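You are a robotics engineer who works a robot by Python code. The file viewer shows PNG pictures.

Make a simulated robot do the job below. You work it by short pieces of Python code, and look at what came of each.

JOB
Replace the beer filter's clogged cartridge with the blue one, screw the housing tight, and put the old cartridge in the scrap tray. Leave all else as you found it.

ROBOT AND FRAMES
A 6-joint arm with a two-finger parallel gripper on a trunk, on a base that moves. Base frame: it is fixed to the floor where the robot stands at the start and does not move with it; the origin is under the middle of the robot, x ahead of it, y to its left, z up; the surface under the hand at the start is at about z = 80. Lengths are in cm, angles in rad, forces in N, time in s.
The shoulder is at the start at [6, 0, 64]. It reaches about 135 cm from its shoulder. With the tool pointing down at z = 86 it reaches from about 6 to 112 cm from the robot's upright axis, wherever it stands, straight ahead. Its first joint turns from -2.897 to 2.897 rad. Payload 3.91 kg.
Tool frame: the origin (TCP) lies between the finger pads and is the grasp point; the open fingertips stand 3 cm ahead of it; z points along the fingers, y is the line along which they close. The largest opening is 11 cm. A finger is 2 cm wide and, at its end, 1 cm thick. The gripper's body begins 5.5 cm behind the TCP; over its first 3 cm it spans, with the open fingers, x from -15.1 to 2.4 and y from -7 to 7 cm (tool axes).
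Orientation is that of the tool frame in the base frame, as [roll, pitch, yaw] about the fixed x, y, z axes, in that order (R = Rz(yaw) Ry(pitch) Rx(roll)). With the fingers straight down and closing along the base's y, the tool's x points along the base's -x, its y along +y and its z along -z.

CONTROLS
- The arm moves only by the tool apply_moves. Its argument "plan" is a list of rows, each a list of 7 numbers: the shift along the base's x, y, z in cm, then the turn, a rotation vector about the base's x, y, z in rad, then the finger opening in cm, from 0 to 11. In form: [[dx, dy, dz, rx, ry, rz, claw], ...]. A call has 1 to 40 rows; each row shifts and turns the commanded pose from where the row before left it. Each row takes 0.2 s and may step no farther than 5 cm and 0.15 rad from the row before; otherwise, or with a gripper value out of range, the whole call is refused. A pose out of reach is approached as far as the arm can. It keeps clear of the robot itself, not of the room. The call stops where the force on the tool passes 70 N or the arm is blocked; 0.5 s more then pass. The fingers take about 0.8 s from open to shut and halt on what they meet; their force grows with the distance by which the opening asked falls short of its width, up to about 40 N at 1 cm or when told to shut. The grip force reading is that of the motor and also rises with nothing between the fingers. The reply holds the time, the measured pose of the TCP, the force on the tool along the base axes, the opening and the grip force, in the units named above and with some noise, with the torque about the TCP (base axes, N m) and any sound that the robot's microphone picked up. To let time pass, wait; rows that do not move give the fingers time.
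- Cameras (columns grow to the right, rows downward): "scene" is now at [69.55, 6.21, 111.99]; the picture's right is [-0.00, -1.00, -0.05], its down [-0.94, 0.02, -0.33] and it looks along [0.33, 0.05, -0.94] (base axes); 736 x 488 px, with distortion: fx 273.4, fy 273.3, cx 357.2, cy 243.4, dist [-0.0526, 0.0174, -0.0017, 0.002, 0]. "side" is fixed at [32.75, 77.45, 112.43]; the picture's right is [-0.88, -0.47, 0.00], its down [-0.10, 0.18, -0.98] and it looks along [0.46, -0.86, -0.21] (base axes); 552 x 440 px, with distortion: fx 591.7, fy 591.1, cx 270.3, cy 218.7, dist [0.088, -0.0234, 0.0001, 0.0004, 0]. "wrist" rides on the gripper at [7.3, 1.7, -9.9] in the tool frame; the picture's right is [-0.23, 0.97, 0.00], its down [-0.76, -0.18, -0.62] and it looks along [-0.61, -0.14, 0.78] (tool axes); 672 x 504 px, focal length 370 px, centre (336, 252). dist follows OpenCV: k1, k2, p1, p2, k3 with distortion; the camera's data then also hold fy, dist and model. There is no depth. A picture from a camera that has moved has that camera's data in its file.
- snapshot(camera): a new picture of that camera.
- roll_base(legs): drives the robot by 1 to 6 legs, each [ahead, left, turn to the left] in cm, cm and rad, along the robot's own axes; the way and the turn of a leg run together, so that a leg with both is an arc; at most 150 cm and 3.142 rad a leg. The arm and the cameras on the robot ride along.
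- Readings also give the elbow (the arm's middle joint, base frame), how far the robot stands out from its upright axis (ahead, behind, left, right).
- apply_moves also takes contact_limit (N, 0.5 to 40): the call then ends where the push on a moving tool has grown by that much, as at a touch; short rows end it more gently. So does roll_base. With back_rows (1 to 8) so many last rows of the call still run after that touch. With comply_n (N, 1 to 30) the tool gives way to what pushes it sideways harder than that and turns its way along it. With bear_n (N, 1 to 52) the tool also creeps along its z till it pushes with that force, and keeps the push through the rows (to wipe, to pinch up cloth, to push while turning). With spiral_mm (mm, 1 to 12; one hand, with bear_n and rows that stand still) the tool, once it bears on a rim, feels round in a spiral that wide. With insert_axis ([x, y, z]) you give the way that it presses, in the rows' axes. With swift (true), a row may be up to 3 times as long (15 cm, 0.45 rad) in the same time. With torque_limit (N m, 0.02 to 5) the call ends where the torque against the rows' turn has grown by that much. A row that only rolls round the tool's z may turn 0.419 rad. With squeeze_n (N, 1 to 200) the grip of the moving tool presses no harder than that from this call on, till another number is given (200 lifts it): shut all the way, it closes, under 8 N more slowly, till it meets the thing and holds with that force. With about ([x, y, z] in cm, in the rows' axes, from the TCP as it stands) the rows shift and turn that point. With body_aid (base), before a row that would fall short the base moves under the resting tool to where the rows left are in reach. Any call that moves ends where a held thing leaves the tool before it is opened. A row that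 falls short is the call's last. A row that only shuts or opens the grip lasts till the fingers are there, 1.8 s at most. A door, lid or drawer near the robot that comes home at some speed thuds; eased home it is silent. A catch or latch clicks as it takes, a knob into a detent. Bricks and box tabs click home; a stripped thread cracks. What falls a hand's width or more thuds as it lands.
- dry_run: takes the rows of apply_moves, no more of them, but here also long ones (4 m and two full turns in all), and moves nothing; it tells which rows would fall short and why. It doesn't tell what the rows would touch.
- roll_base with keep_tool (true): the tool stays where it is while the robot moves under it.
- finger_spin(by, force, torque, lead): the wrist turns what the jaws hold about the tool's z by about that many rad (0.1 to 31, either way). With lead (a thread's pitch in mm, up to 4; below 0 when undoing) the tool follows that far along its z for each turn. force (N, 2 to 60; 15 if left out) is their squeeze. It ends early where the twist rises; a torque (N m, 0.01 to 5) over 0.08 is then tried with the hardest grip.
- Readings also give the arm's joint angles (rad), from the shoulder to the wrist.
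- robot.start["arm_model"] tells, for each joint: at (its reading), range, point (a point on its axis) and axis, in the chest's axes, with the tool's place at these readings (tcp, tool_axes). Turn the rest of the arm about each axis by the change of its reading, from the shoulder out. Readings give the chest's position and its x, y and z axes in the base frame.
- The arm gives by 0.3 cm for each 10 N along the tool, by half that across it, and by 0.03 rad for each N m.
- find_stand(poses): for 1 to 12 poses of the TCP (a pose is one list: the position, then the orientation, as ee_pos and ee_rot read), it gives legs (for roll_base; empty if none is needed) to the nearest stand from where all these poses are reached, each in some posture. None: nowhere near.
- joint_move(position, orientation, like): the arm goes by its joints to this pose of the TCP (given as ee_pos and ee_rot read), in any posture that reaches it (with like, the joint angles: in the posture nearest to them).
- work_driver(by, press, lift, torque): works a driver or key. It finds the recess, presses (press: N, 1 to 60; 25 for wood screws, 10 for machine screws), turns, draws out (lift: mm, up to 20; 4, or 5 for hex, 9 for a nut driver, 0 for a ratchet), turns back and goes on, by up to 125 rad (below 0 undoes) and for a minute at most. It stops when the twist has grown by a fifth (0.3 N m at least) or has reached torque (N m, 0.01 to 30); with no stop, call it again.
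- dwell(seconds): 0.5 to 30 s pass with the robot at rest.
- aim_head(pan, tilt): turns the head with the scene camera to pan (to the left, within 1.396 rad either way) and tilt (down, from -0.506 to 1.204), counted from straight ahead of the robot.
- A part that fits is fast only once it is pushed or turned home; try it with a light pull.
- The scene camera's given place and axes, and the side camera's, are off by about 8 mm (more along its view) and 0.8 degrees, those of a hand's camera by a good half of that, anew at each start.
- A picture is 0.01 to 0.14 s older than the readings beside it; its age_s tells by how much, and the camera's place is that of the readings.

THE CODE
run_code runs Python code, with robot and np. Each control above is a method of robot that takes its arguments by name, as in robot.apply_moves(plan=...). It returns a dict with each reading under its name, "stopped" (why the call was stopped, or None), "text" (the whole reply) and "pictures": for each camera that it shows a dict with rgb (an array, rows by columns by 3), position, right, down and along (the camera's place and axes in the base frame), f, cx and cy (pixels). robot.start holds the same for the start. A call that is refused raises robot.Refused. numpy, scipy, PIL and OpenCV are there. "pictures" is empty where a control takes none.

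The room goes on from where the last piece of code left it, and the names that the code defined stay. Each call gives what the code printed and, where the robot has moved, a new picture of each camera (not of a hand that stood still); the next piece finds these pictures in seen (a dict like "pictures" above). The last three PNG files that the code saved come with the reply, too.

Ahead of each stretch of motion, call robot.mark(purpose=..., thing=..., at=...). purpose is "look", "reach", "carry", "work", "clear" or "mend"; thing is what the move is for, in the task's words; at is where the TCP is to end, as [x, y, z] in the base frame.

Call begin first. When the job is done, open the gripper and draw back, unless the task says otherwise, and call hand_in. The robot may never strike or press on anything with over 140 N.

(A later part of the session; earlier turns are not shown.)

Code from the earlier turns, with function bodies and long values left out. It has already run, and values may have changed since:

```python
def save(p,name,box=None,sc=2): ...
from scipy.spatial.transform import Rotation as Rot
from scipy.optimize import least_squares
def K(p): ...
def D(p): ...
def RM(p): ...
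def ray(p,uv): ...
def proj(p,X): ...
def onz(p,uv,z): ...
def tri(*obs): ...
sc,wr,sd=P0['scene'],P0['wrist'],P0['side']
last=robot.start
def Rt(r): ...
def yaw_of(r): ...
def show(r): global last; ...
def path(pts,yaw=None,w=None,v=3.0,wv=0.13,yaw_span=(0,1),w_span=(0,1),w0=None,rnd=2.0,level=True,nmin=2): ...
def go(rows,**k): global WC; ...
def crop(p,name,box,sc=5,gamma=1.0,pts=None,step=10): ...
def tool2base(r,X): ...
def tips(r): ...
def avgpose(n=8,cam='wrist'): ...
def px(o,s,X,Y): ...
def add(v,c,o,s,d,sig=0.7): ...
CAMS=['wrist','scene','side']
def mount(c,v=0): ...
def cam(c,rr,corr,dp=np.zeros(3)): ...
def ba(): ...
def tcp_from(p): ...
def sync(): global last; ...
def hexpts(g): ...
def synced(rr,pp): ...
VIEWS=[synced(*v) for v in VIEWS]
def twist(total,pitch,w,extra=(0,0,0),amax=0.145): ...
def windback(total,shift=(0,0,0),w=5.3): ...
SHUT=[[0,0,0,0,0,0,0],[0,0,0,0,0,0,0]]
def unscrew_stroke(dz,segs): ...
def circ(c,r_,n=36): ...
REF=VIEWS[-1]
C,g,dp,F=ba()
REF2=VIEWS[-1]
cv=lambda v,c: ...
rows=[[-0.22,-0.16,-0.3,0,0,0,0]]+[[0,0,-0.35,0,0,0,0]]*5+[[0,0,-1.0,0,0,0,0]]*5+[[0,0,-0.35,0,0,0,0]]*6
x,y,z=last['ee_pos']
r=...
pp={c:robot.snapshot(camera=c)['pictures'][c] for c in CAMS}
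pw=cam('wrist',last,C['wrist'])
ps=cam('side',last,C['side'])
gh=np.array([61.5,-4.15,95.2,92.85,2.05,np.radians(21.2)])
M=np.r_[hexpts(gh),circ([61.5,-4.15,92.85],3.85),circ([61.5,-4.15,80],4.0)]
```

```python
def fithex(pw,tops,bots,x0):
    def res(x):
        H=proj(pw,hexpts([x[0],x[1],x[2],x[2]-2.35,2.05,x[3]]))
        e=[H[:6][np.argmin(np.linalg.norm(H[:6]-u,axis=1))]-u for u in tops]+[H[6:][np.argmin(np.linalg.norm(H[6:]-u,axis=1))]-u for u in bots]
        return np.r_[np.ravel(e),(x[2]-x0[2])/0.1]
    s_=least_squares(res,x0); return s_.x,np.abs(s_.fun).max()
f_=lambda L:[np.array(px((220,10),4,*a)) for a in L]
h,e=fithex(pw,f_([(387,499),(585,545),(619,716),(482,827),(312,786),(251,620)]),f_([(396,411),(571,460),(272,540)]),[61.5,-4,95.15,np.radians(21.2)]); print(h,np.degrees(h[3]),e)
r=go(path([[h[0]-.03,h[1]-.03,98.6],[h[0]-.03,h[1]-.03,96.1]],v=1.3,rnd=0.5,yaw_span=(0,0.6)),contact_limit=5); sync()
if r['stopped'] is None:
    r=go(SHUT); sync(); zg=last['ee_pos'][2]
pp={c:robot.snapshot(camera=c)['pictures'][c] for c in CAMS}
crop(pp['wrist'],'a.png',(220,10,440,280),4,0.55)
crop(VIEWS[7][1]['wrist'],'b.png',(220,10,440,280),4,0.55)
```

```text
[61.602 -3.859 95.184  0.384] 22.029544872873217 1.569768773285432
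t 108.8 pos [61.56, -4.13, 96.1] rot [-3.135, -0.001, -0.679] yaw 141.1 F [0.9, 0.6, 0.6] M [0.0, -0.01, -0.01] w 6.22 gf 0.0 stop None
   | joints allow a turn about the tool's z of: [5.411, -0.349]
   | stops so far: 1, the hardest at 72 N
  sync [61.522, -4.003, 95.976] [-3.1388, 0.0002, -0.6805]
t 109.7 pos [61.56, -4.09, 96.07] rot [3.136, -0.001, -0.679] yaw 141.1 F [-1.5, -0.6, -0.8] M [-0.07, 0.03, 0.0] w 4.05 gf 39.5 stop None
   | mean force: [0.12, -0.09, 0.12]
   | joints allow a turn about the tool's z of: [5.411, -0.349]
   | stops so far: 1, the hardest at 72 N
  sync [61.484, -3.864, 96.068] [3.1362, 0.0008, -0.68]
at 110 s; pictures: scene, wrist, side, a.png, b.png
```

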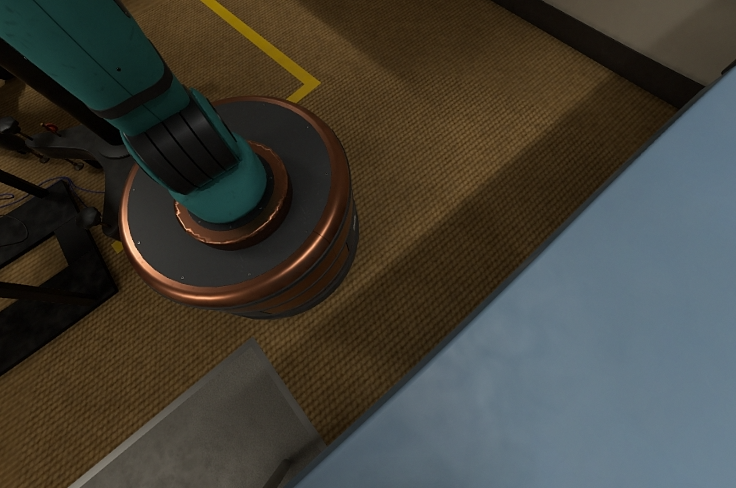

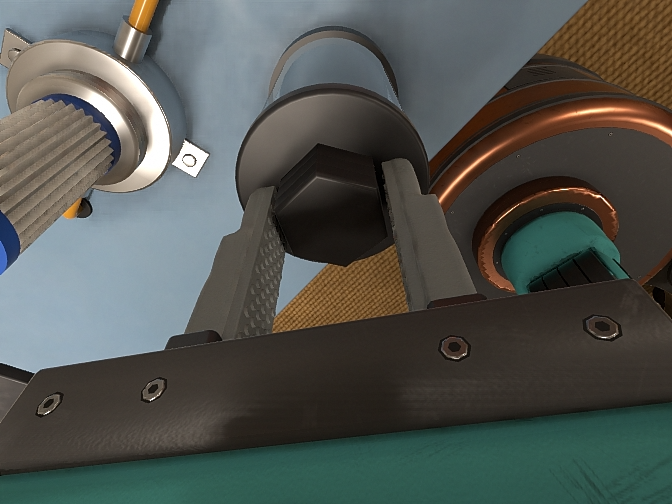

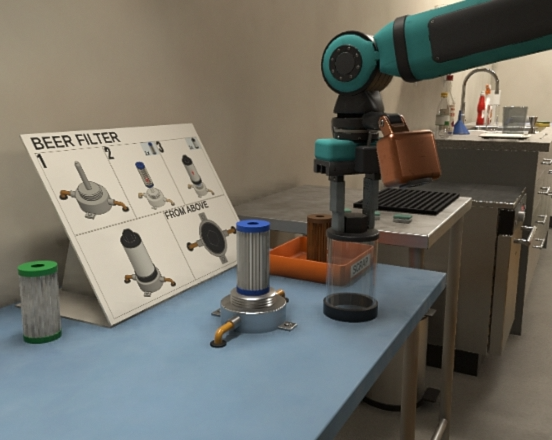

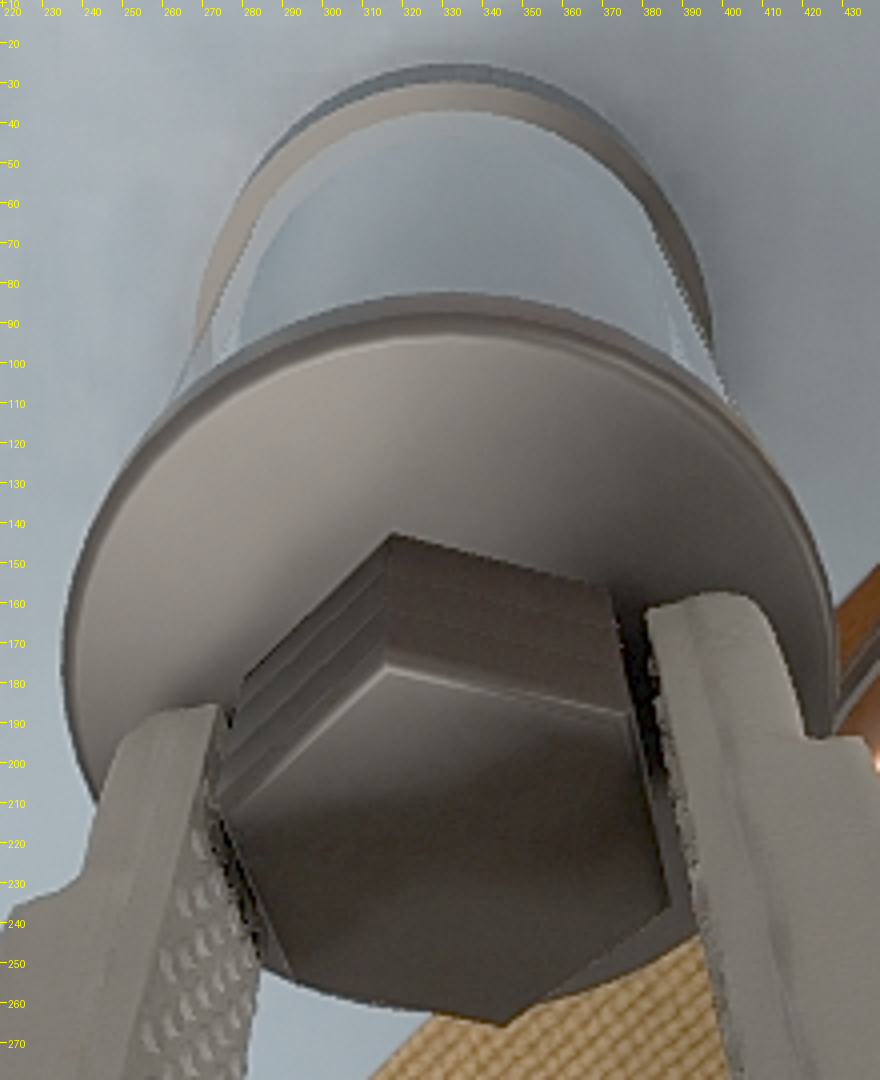

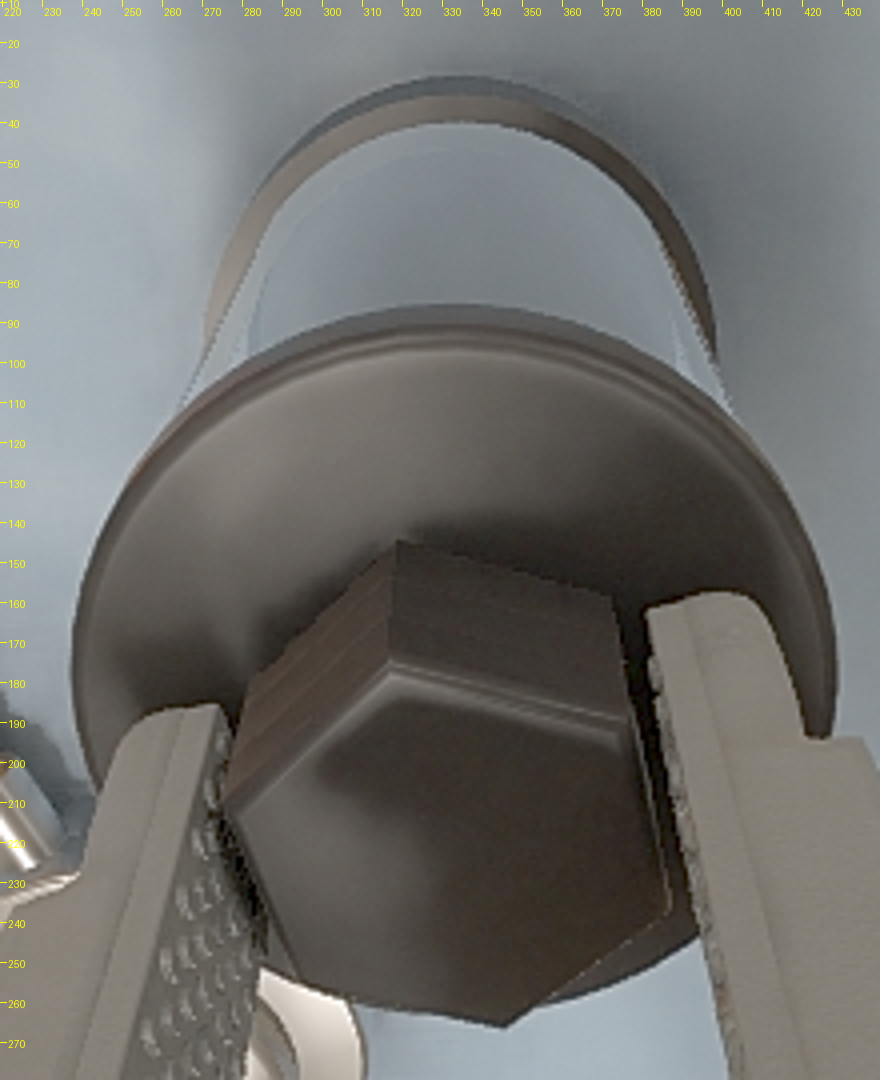

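```python
robot.mark(purpose='carry',thing='filter housing',at=[72.85,6.03,100.3])
x,y,z=last['ee_pos']
r=go(path([[x,y,113.3],[72.83,6.03,113.3],[72.83,6.03,111.6]],v=2.6,rnd=[6,1.6])); sync()
pp={c:robot.snapshot(camera=c)['pictures'][c] for c in CAMS}
crop(pp['wrist'],'a.png',(220,0,440,280),4,0.55)
crop(pp['side'],'b.png',(205,105,305,265),7,0.6)
```

```text
t 113.1 pos [73.06, 5.97, 111.43] rot [-3.136, -0.006, -0.68] yaw 141.0 F [0.1, -1.1, -1.7] M [0.0, 0.01, 0.01] w 4.05 gf 40.2 stop None
   | joints allow a turn about the tool's z of: [5.236, -0.524]
   | stops so far: 1, the hardest at 72 N
  sync [72.914, 5.831, 111.414] [-3.1382, -0.0047, -0.6806]
at 113 s; pictures: scene, wrist, side, a.png, b.png
```

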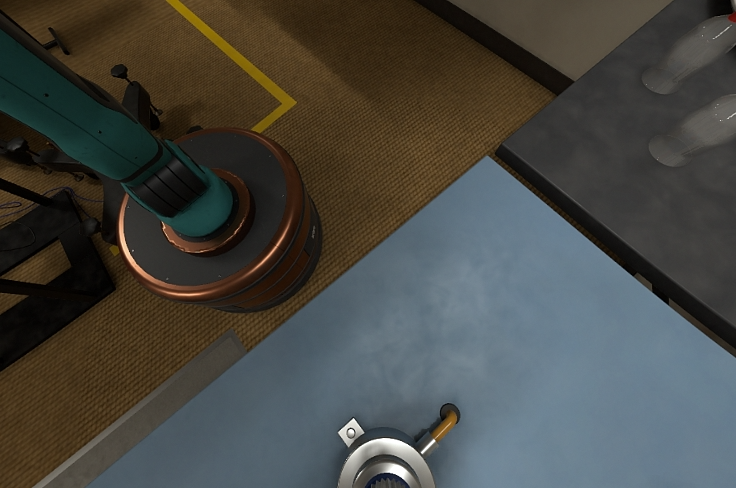

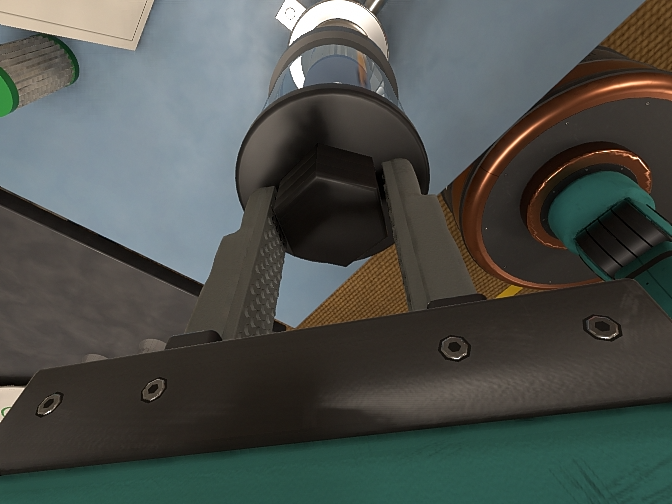

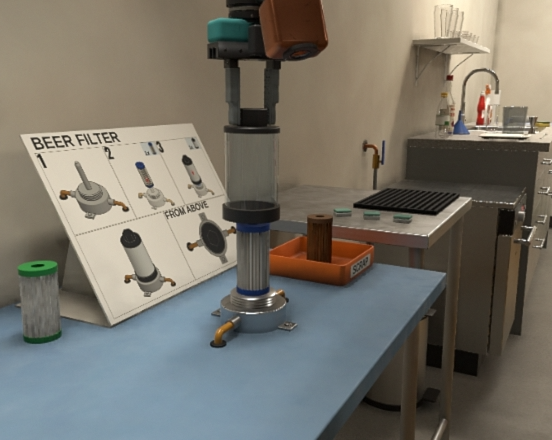

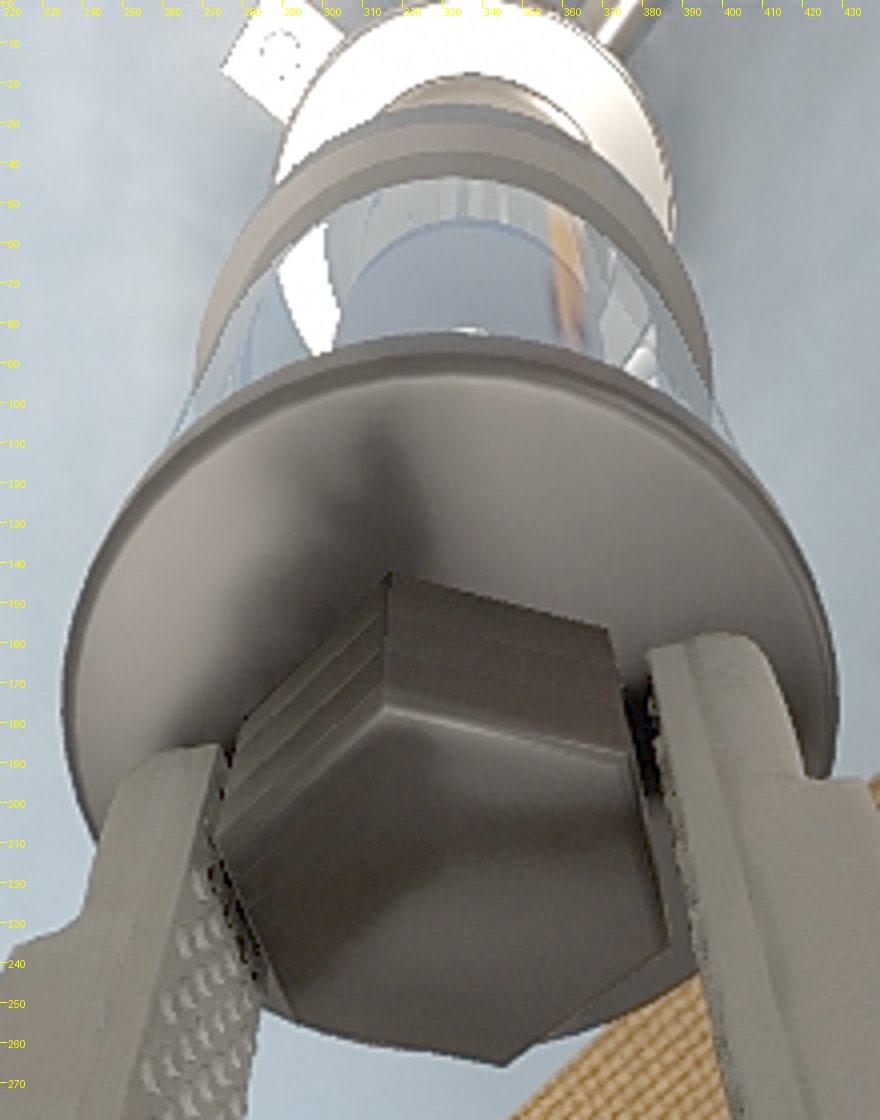

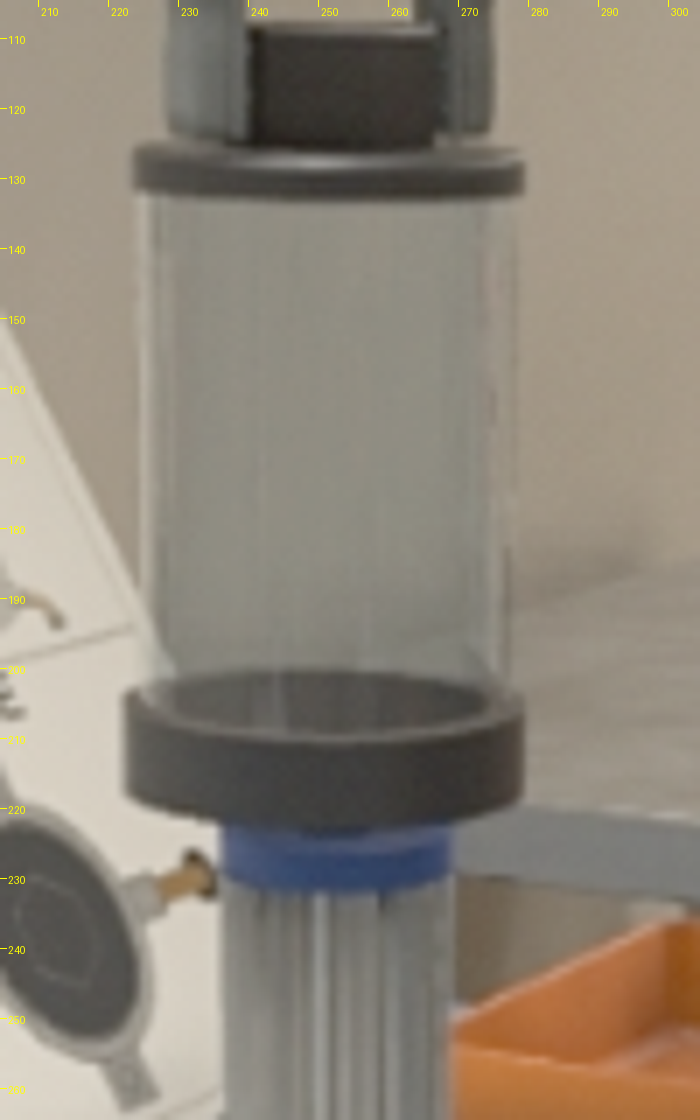

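```python
Rg=Rot.from_euler('xyz',[3.1362,0.0008,-0.68])
dR=(Rg*Rt(last).inv()).as_rotvec()*0.7; print(dR)
rows=path([[72.8,5.93,110.3],[72.8,5.93,101.3]],v=1.8,rnd=0.5,level=False)
for q in rows[:3]: q[3:6]=[float(a) for a in dR/3]
r=go(rows,contact_limit=6); sync()
pp={c:robot.snapshot(camera=c)['pictures'][c] for c in CAMS}
crop(pp['wrist'],'a.png',(240,0,430,130),6,0.8)
crop(VIEWS[5][1]['wrist'],'b.png',(240,0,430,130),6,0.8)
crop(pp['side'],'c.png',(205,175,305,335),7,0.6)
```

```text
[-0.002  0.007  0.   ]
t 117.7 pos [72.81, 5.8, 101.46] rot [-3.138, 0.003, -0.68] yaw 141.0 F [-0.2, 0.1, -1.2] M [0.02, -0.02, 0.01] w 4.05 gf 39.9 stop None
   | joints allow a turn about the tool's z of: [5.236, -0.524]
   | stops so far: 1, the hardest at 72 N
  sync [72.805, 5.89, 101.464] [3.141, 0.0033, -0.6802]
at 118 s; pictures: scene, wrist, side, a.png, b.png, c.png
```

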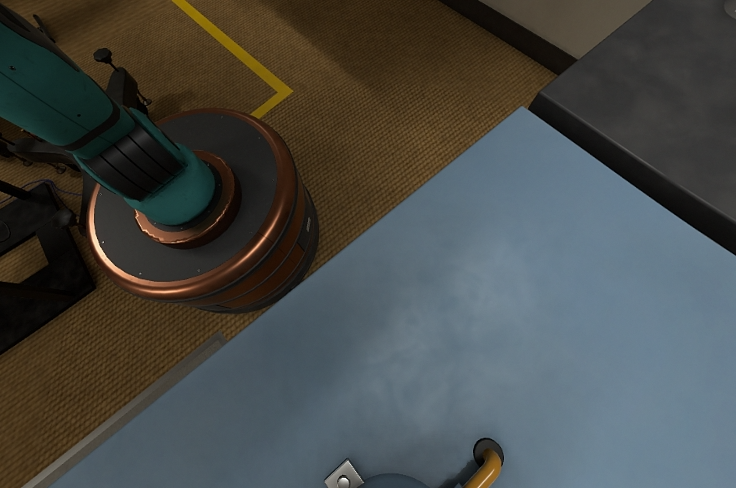

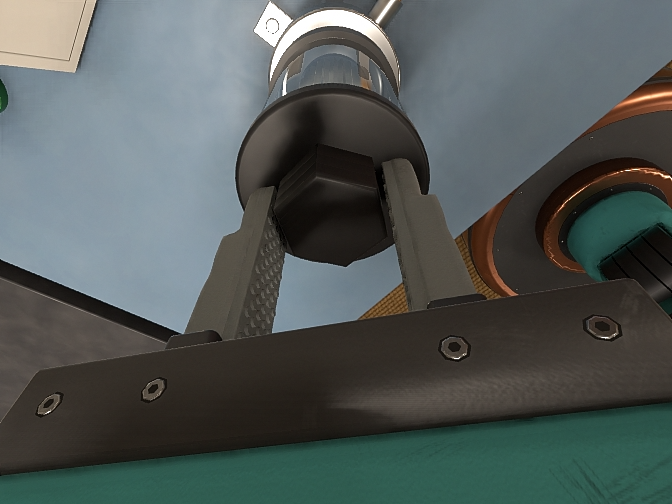

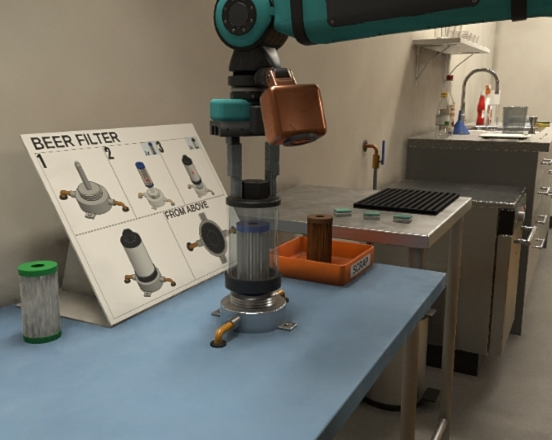

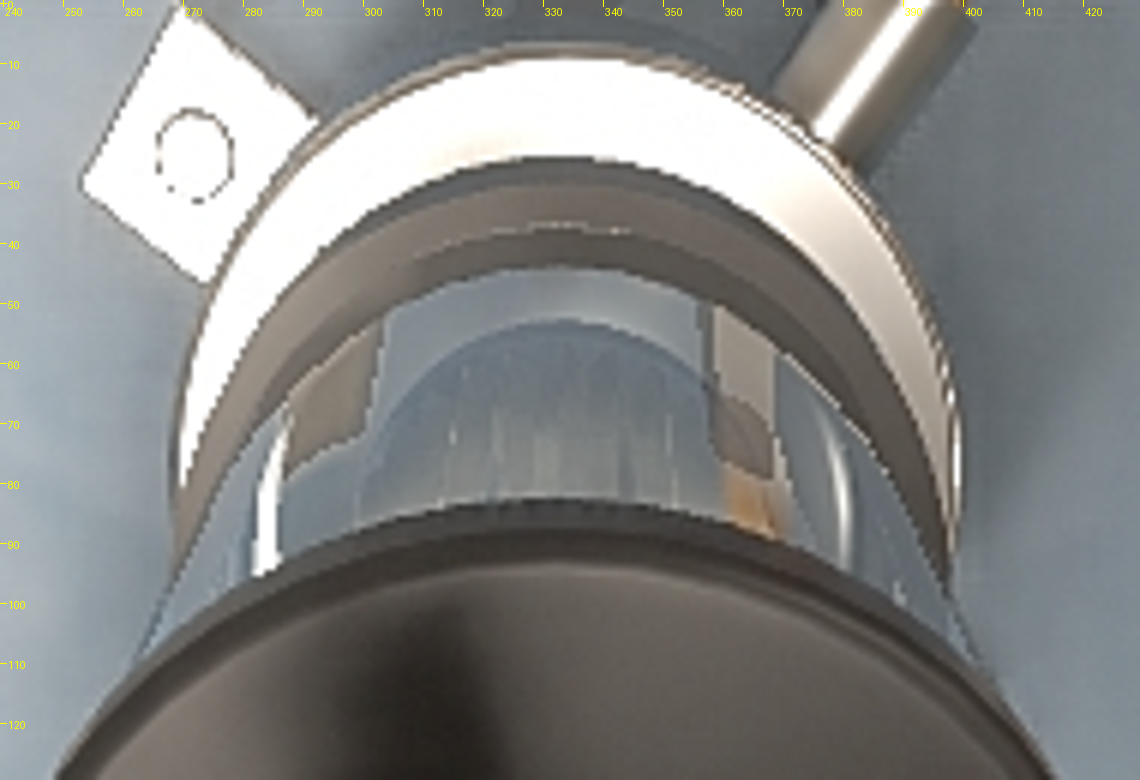

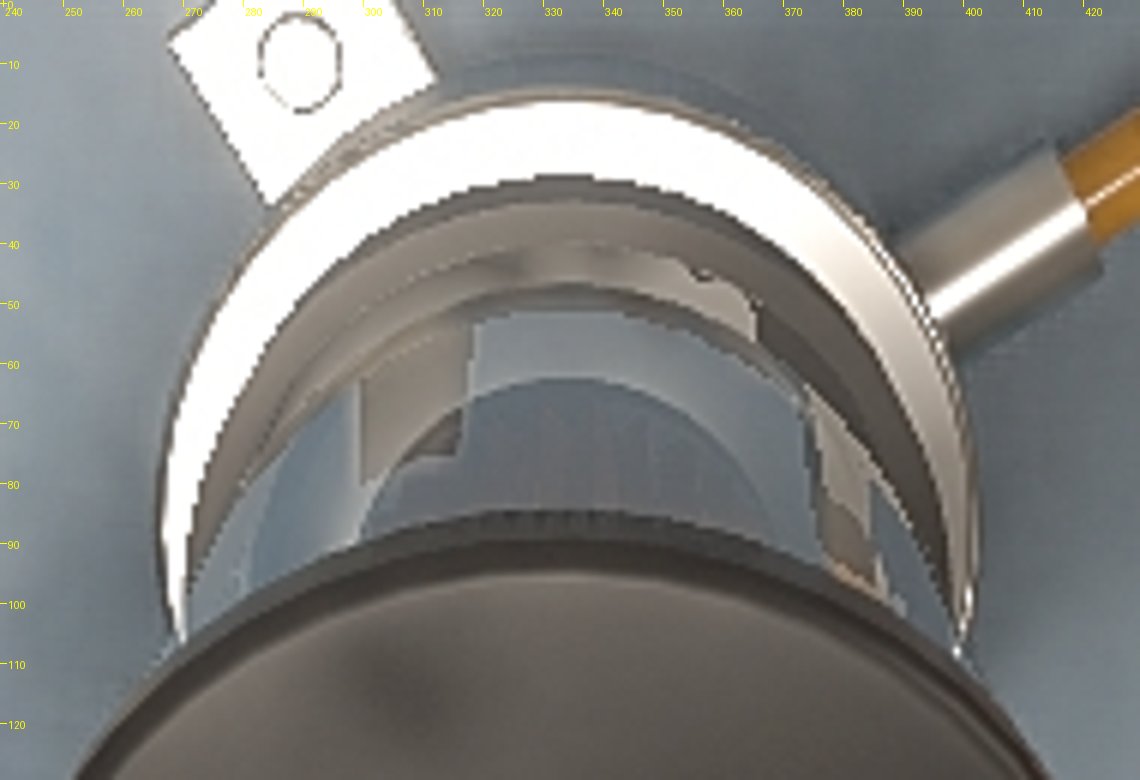

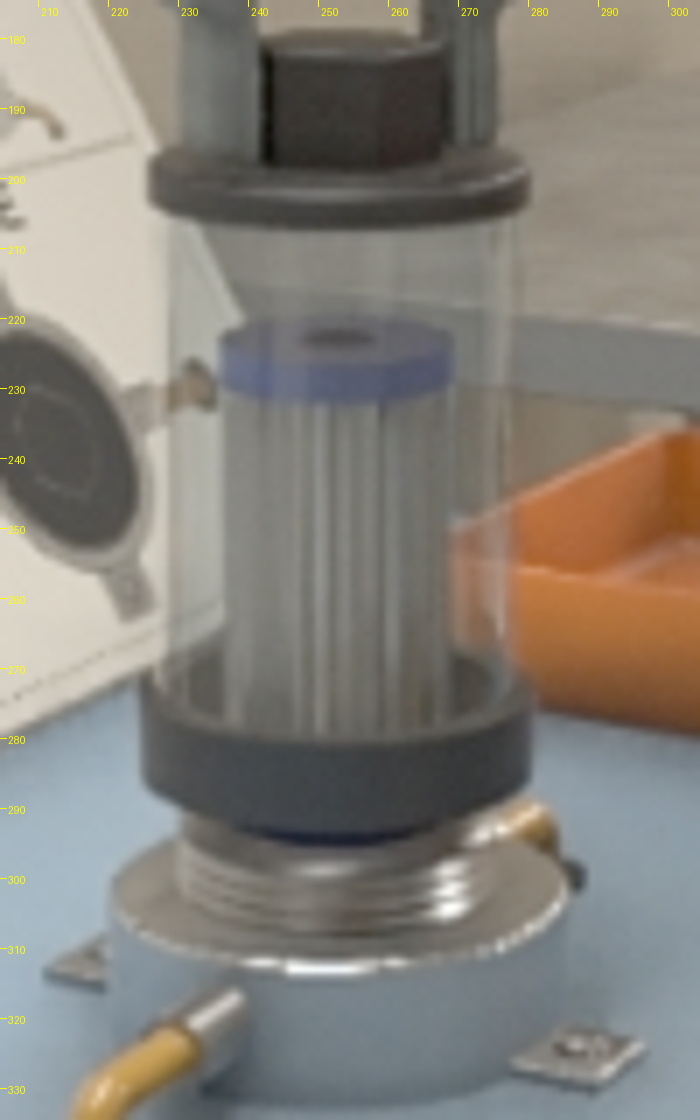

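```python
pw=cam('wrist',last,C['wrist']); p5=cv(5,'wrist')
def rad(p,uv,z):
    X=onz(p,uv,z); return X[:2]-g[:2], np.linalg.norm(X[:2]-g[:2])
zr=last['ee_pos'][2]-(zg-80)
print('now ring',rad(pw,px((240,0),6,565,156),zr),'base',rad(pw,px((240,0),6,570,43),82.85))
print('ref ring',rad(p5,px((240,0),6,565,175),83.65),'base',rad(p5,px((240,0),6,568,88),82.85))
```

```text
now ring (array([ 2.296, -3.345]), np.float64(4.057284494447054)) base (array([ 2.683, -3.925]), np.float64(4.754716618672007))
ref ring (array([ 3.3  , -2.169]), np.float64(3.949325697614265)) base (array([ 3.853, -2.543]), np.float64(4.6161991539500375))
at 118 s; pictures: none, as the robot has not moved
```

```python
r=go([[-0.03,-0.01,-0.3,0,0,0,0]]+[[0,0,-0.25,0,0,0,0]]*7,contact_limit=9); sync()
pp={c:robot.snapshot(camera=c)['pictures'][c] for c in CAMS}
crop(pp['side'],'c.png',(205,175,305,335),6,0.6)
```

```text
t 119.8 pos [72.89, 5.87, 100.28] rot [-3.14, 0.001, -0.68] yaw 141.0 F [2.4, 0.2, -0.6] M [0.02, -0.06, 0.03] w 4.05 gf 39.9 stop stopped in row 8: the force on the tool changed by as much as was asked; the commanded pose now lies on the row's line, as far along as the tool got
   | joints allow a turn about the tool's z of: [5.236, -0.524]
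   | stops so far: 1, the hardest at 72 N
   | stopped in row 8: the force on the tool changed by as much as was asked; the commanded pose now lies on the row's line, as far along as the tool got
  sync [72.77, 5.9, 100.17] [3.1399, 0.0004, -0.6817]
at 120 s; pictures: scene, wrist, side, c.png
```

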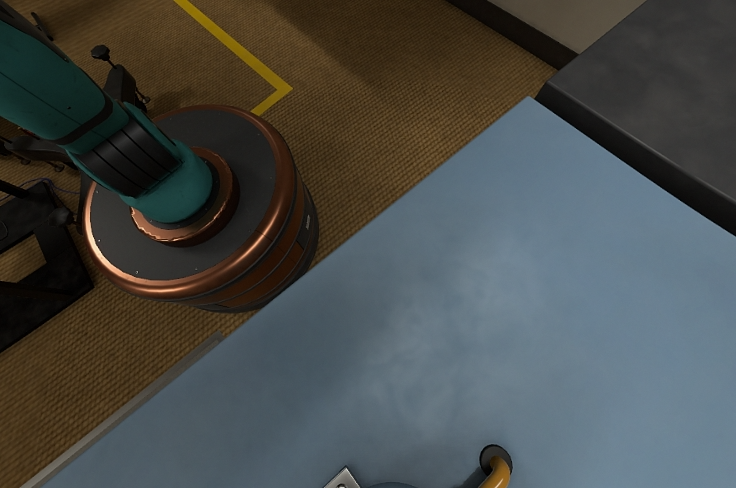

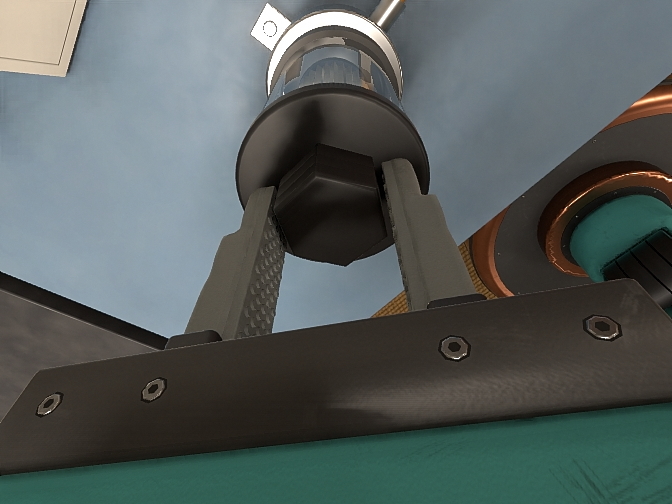

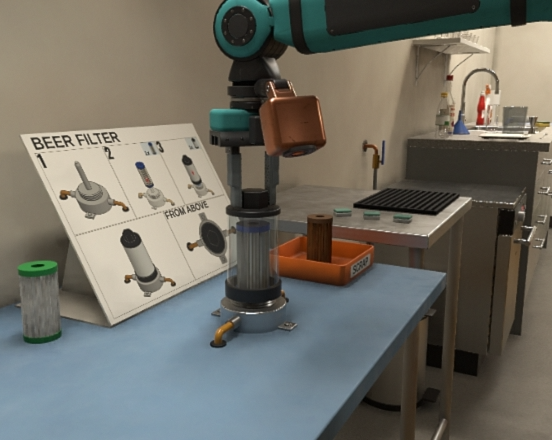

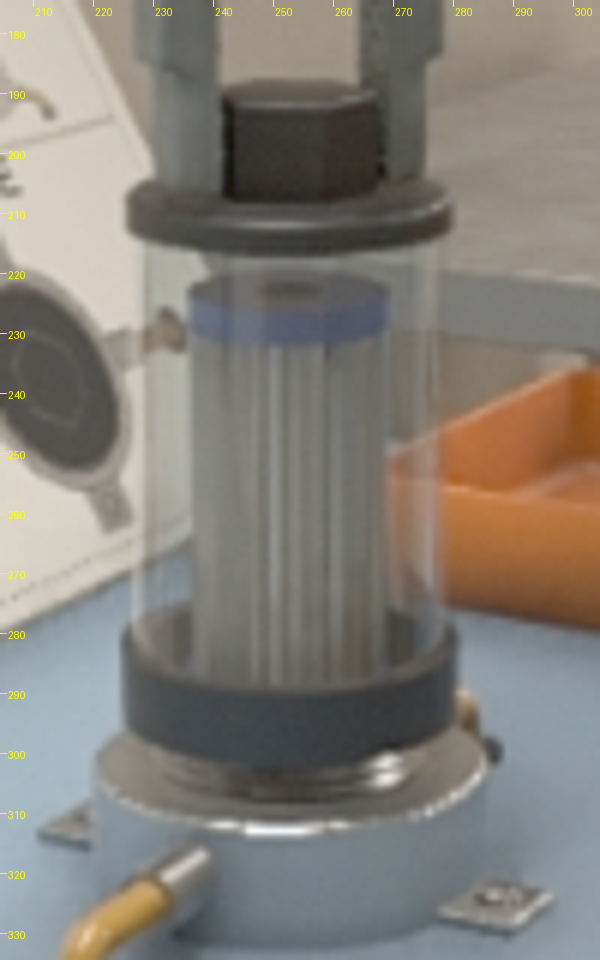

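```python
robot.mark(purpose='work',thing='filter housing (screw tight)',at=[72.87,5.98,99.1])
z0=last['ee_pos'][2]; y0=yaw_of(last)
rows=twist(-np.radians(295),0.4,0,(0.1,0.05,0))
for q in rows[:2]: q[2]-=0.13
r=go(rows,torque_limit=0.5); sync()
TURN=np.degrees(y0-yaw_of(last)); print('turned',TURN,'sank',z0-last['ee_pos'][2])
pp={c:robot.snapshot(camera=c)['pictures'][c] for c in CAMS}
crop(pp['side'],'c.png',(205,175,305,335),6,0.6)
```

```text
t 127.8 pos [72.88, 5.95, 99.91] rot [3.141, 0.005, 0.465] yaw -153.4 F [5.0, -3.8, 5.5] M [-0.01, -0.02, 0.05] w 4.05 gf 40.8 stop None
   | joints allow a turn about the tool's z of: [0.175, -5.76]
   | stops so far: 1, the hardest at 72 N
  sync [72.766, 5.861, 99.895] [3.1401, 0.0024, 0.4639]
turned 294.3618116461168 sank 0.2750000000000057
at 128 s; pictures: scene, wrist, side, c.png
```

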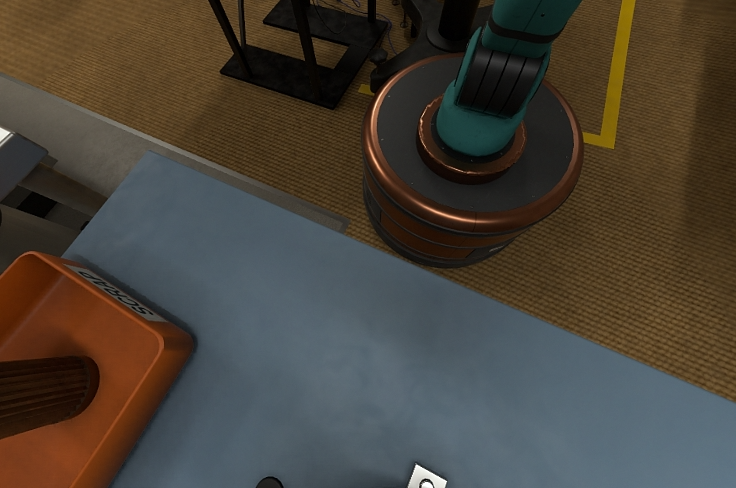

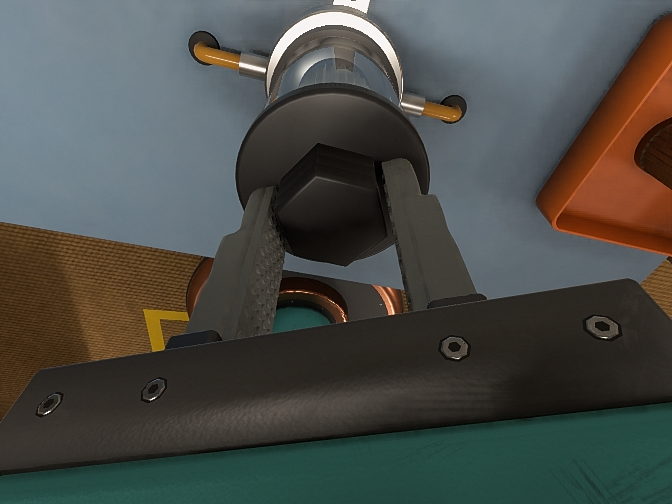

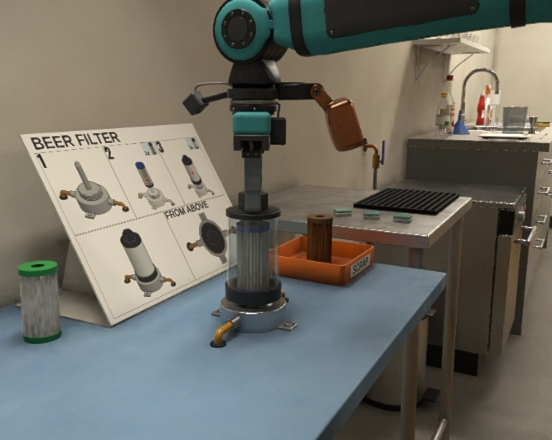

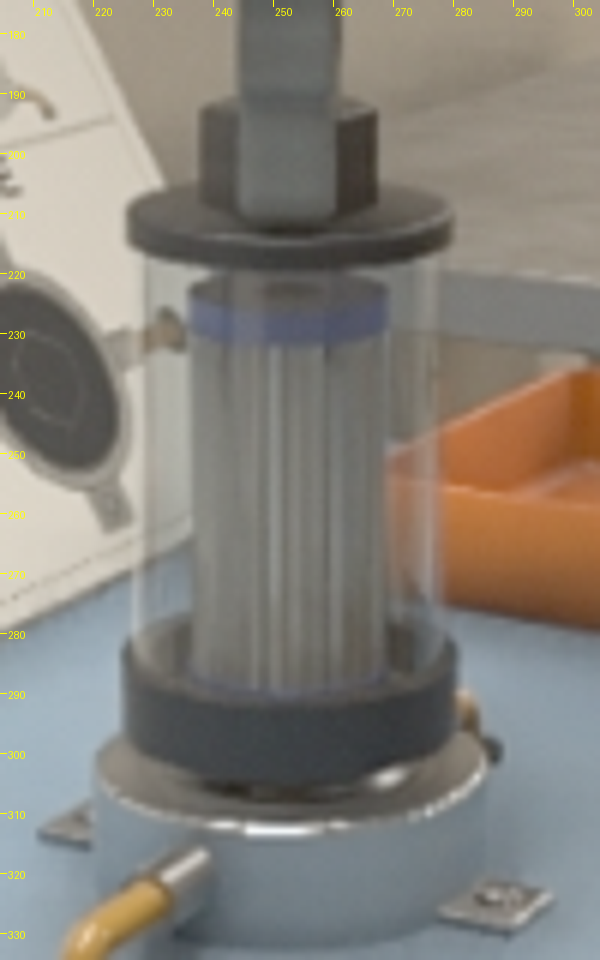

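```python
def screw_stroke(deg,up,tl=0.5,back=300,xy=(0,0)):
    global TURN
    r=go([[xy[0],xy[1],up,0,0,0,0]]+windback(np.radians(back))+SHUT); sync()
    if not(r['stopped'] is None and np.hypot(*r['ft_force'][:2])<15 and 3.3<r['width']<4.3): return False
    z0=last['ee_pos'][2]; y0=yaw_of(last)
    r=go(twist(-np.radians(deg),0.4,0,(0,0,-0.08)),torque_limit=tl); sync()
    TURN+=np.degrees(y0-yaw_of(last)); print('total',TURN,'sank',z0-last['ee_pos'][2])
    return r['stopped'] is None
if screw_stroke(300,0.32,xy=(0.05,0)): screw_stroke(300,0.08)
pp={c:robot.snapshot(camera=c)['pictures'][c] for c in CAMS}
crop(pp['side'],'c.png',(205,175,305,335),6,0.6)
crop(sd,'b.png',(205,175,305,335),6,0.6)
```

```text
t 132.8 pos [72.59, 6.02, 99.87] rot [3.139, -0.002, -0.587] yaw 146.4 F [-3.3, -0.6, 1.2] M [0.03, -0.05, -0.03] w 4.04 gf 40.2 stop None
   | mean force: [-2.61, -0.48, 0.58]
   | joints allow a turn about the tool's z of: [5.411, -0.524]
   | stops so far: 1, the hardest at 72 N
  sync [72.687, 6.063, 99.944] [3.1372, -0.0026, -0.59]
t 141.2 pos [72.69, 5.9, 99.7] rot [3.14, 0.005, 0.455] yaw -153.9 F [-2.8, -6.8, 3.3] M [-0.11, 0.23, 0.05] w 4.04 gf 39.7 stop None
   | joints allow a turn about the tool's z of: [0.175, -5.76]
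   | stops so far: 1, the hardest at 72 N
  sync [72.589, 5.874, 99.68] [3.137, 0.0064, 0.4547]
total 594.5030411743996 sank 0.2639999999999958
t 146.0 pos [72.79, 5.97, 99.62] rot [-3.137, -0.002, -0.59] yaw 146.2 F [-1.2, -2.1, -1.2] M [0.03, -0.01, -0.03] w 4.09 gf 40.0 stop None
   | mean force: [-0.9, -2.16, 0.27]
   | joints allow a turn about the tool's z of: [5.411, -0.524]
   | stops so far: 1, the hardest at 72 N
  sync [72.793, 5.95, 99.607] [-3.139, -0.0024, -0.5897]
t 154.3 pos [72.82, 5.83, 99.24] rot [-3.138, 0.002, 0.455] yaw -153.9 F [-0.4, -6.1, -0.1] M [0.04, -0.06, 0.02] w 4.09 gf 40.4 stop None
   | joints allow a turn about the tool's z of: [0.175, -5.76]
   | stops so far: 1, the hardest at 72 N
  sync [72.745, 5.98, 99.232] [-3.1412, 0.0029, 0.4537]
total 894.720843361074 sank 0.375
at 154 s; pictures: scene, wrist, side, c.png, b.png
```

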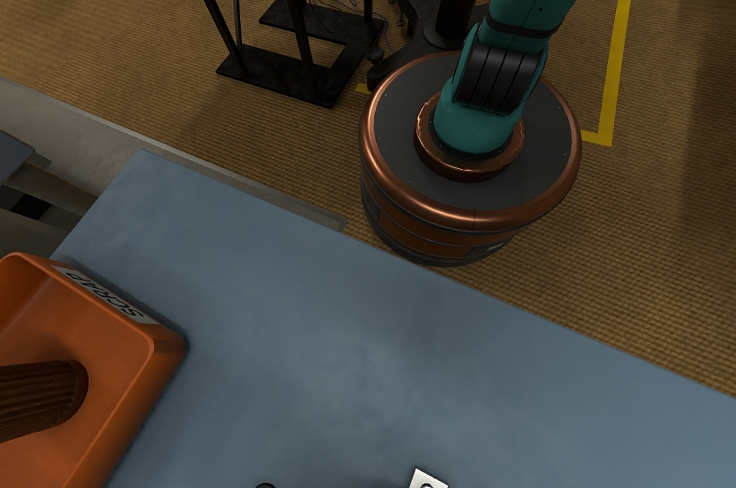

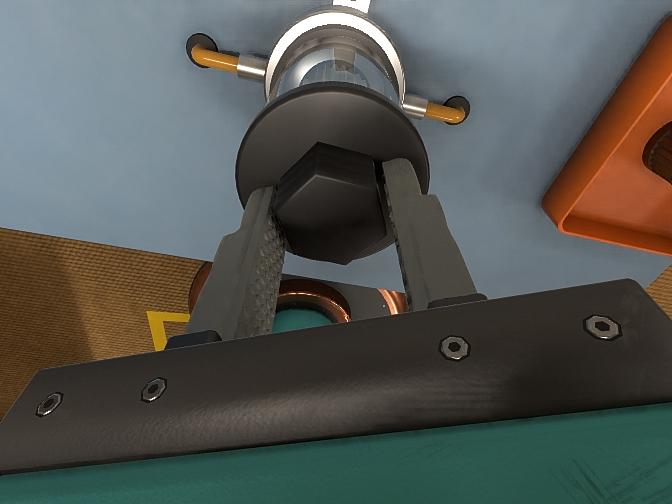

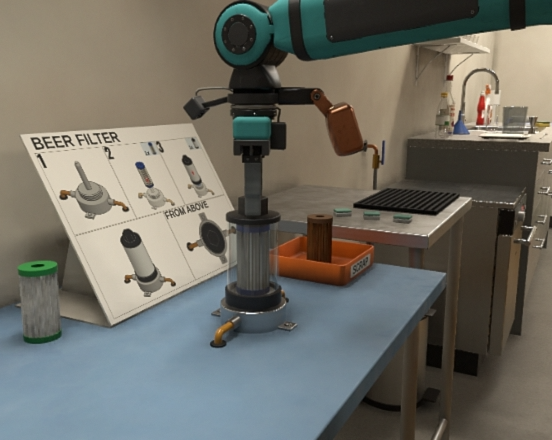

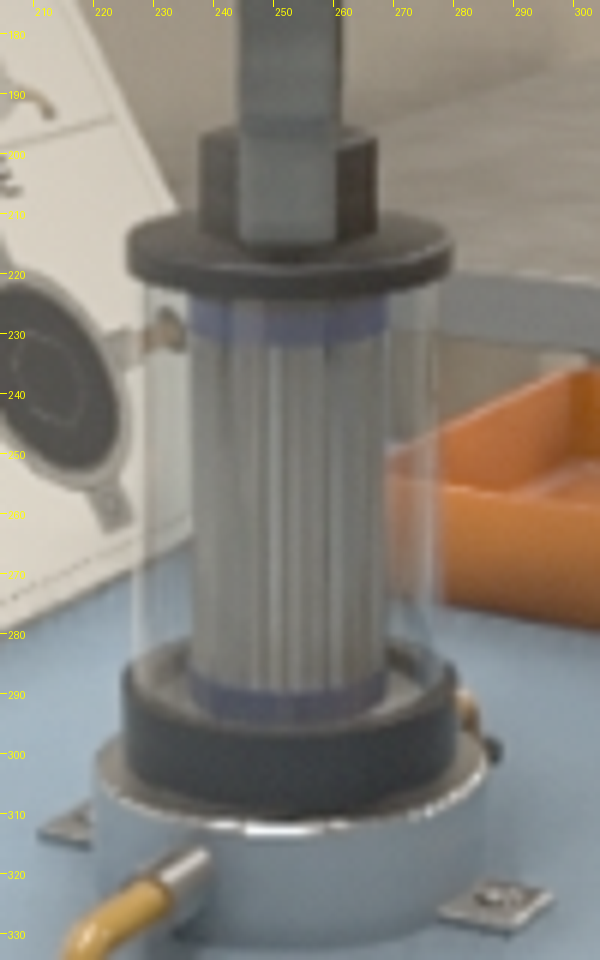

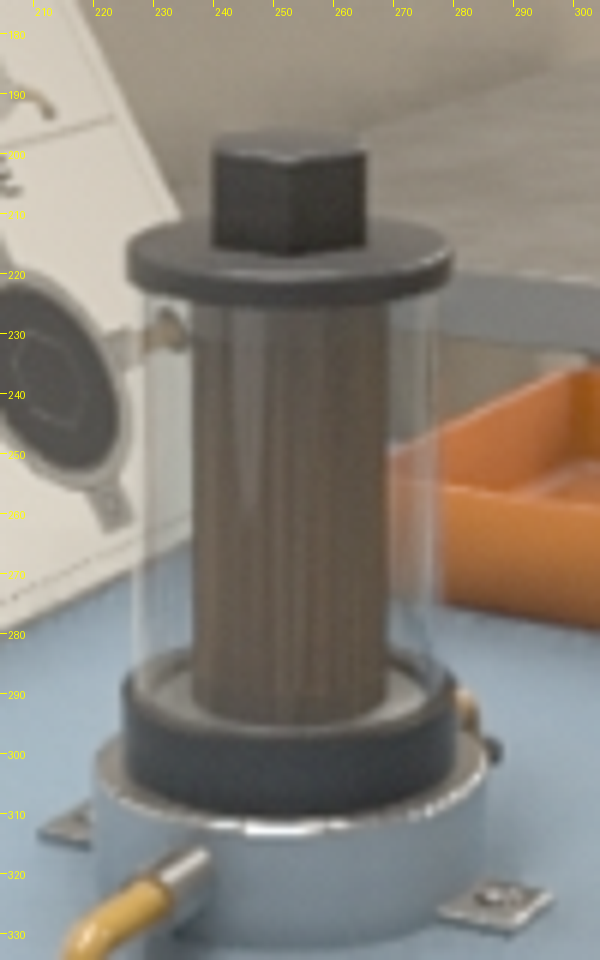

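```python
r=go([[0.03,-0.04,0.05,0,0,0,0]]+windback(np.radians(300))+SHUT); sync()
pA=robot.snapshot(camera='wrist')['pictures']['wrist']
if r['stopped'] is None and np.hypot(*r['ft_force'][:2])<15 and 3.3<r['width']<4.3:
    z0=last['ee_pos'][2]; y0=yaw_of(last)
    A=[0.05,0.1]+[0.145]*13+[0.11,0.08]+[0.07]*23
    r=go([[0,0,-0.45*a/6.283,0,0,-a,0] for a in A],torque_limit=0.5); sync()
    TURN+=np.degrees(y0-yaw_of(last)); print('total',TURN,'sank',z0-last['ee_pos'][2])
pp={c:robot.snapshot(camera=c)['pictures'][c] for c in CAMS}
crop(pp['side'],'c.png',(205,175,305,335),6,0.6)
crop(pA,'a.png',(220,70,440,280),4,0.5)
crop(pp['wrist'],'b.png',(220,70,440,280),4,0.5)
```

```text
t 159.4 pos [72.8, 5.93, 99.23] rot [3.141, -0.003, -0.587] yaw 146.4 F [-5.2, -1.0, 0.1] M [-0.03, -0.08, -0.02] w 4.05 gf 39.1 stop None
   | mean force: [-3.72, 0.81, -0.31]
   | joints allow a turn about the tool's z of: [5.411, -0.524]
   | stops so far: 1, the hardest at 72 N
  sync [72.703, 5.912, 99.227] [3.1398, -0.0015, -0.5881]
t 167.2 pos [72.92, 5.72, 99.09] rot [3.139, 0.005, 2.435] yaw -40.5 F [2.2, 0.4, 0.5] M [-0.03, -0.06, -0.33] w 4.05 gf 39.9 stop stopped in row 33: the torque grew by the amount asked; the commanded pose is now the measured one
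   | joints allow a turn about the tool's z of: [2.094, -3.665]
   | stops so far: 1, the hardest at 72 N
   | stopped in row 33: the torque grew by the amount asked; the commanded pose is now the measured one
  sync [72.843, 6.014, 99.241] [3.14, 0.0059, 2.4352]
total 1081.4985642267488 sank -0.013999999999995794
at 167 s; pictures: scene, wrist, side, c.png, a.png, b.png
```

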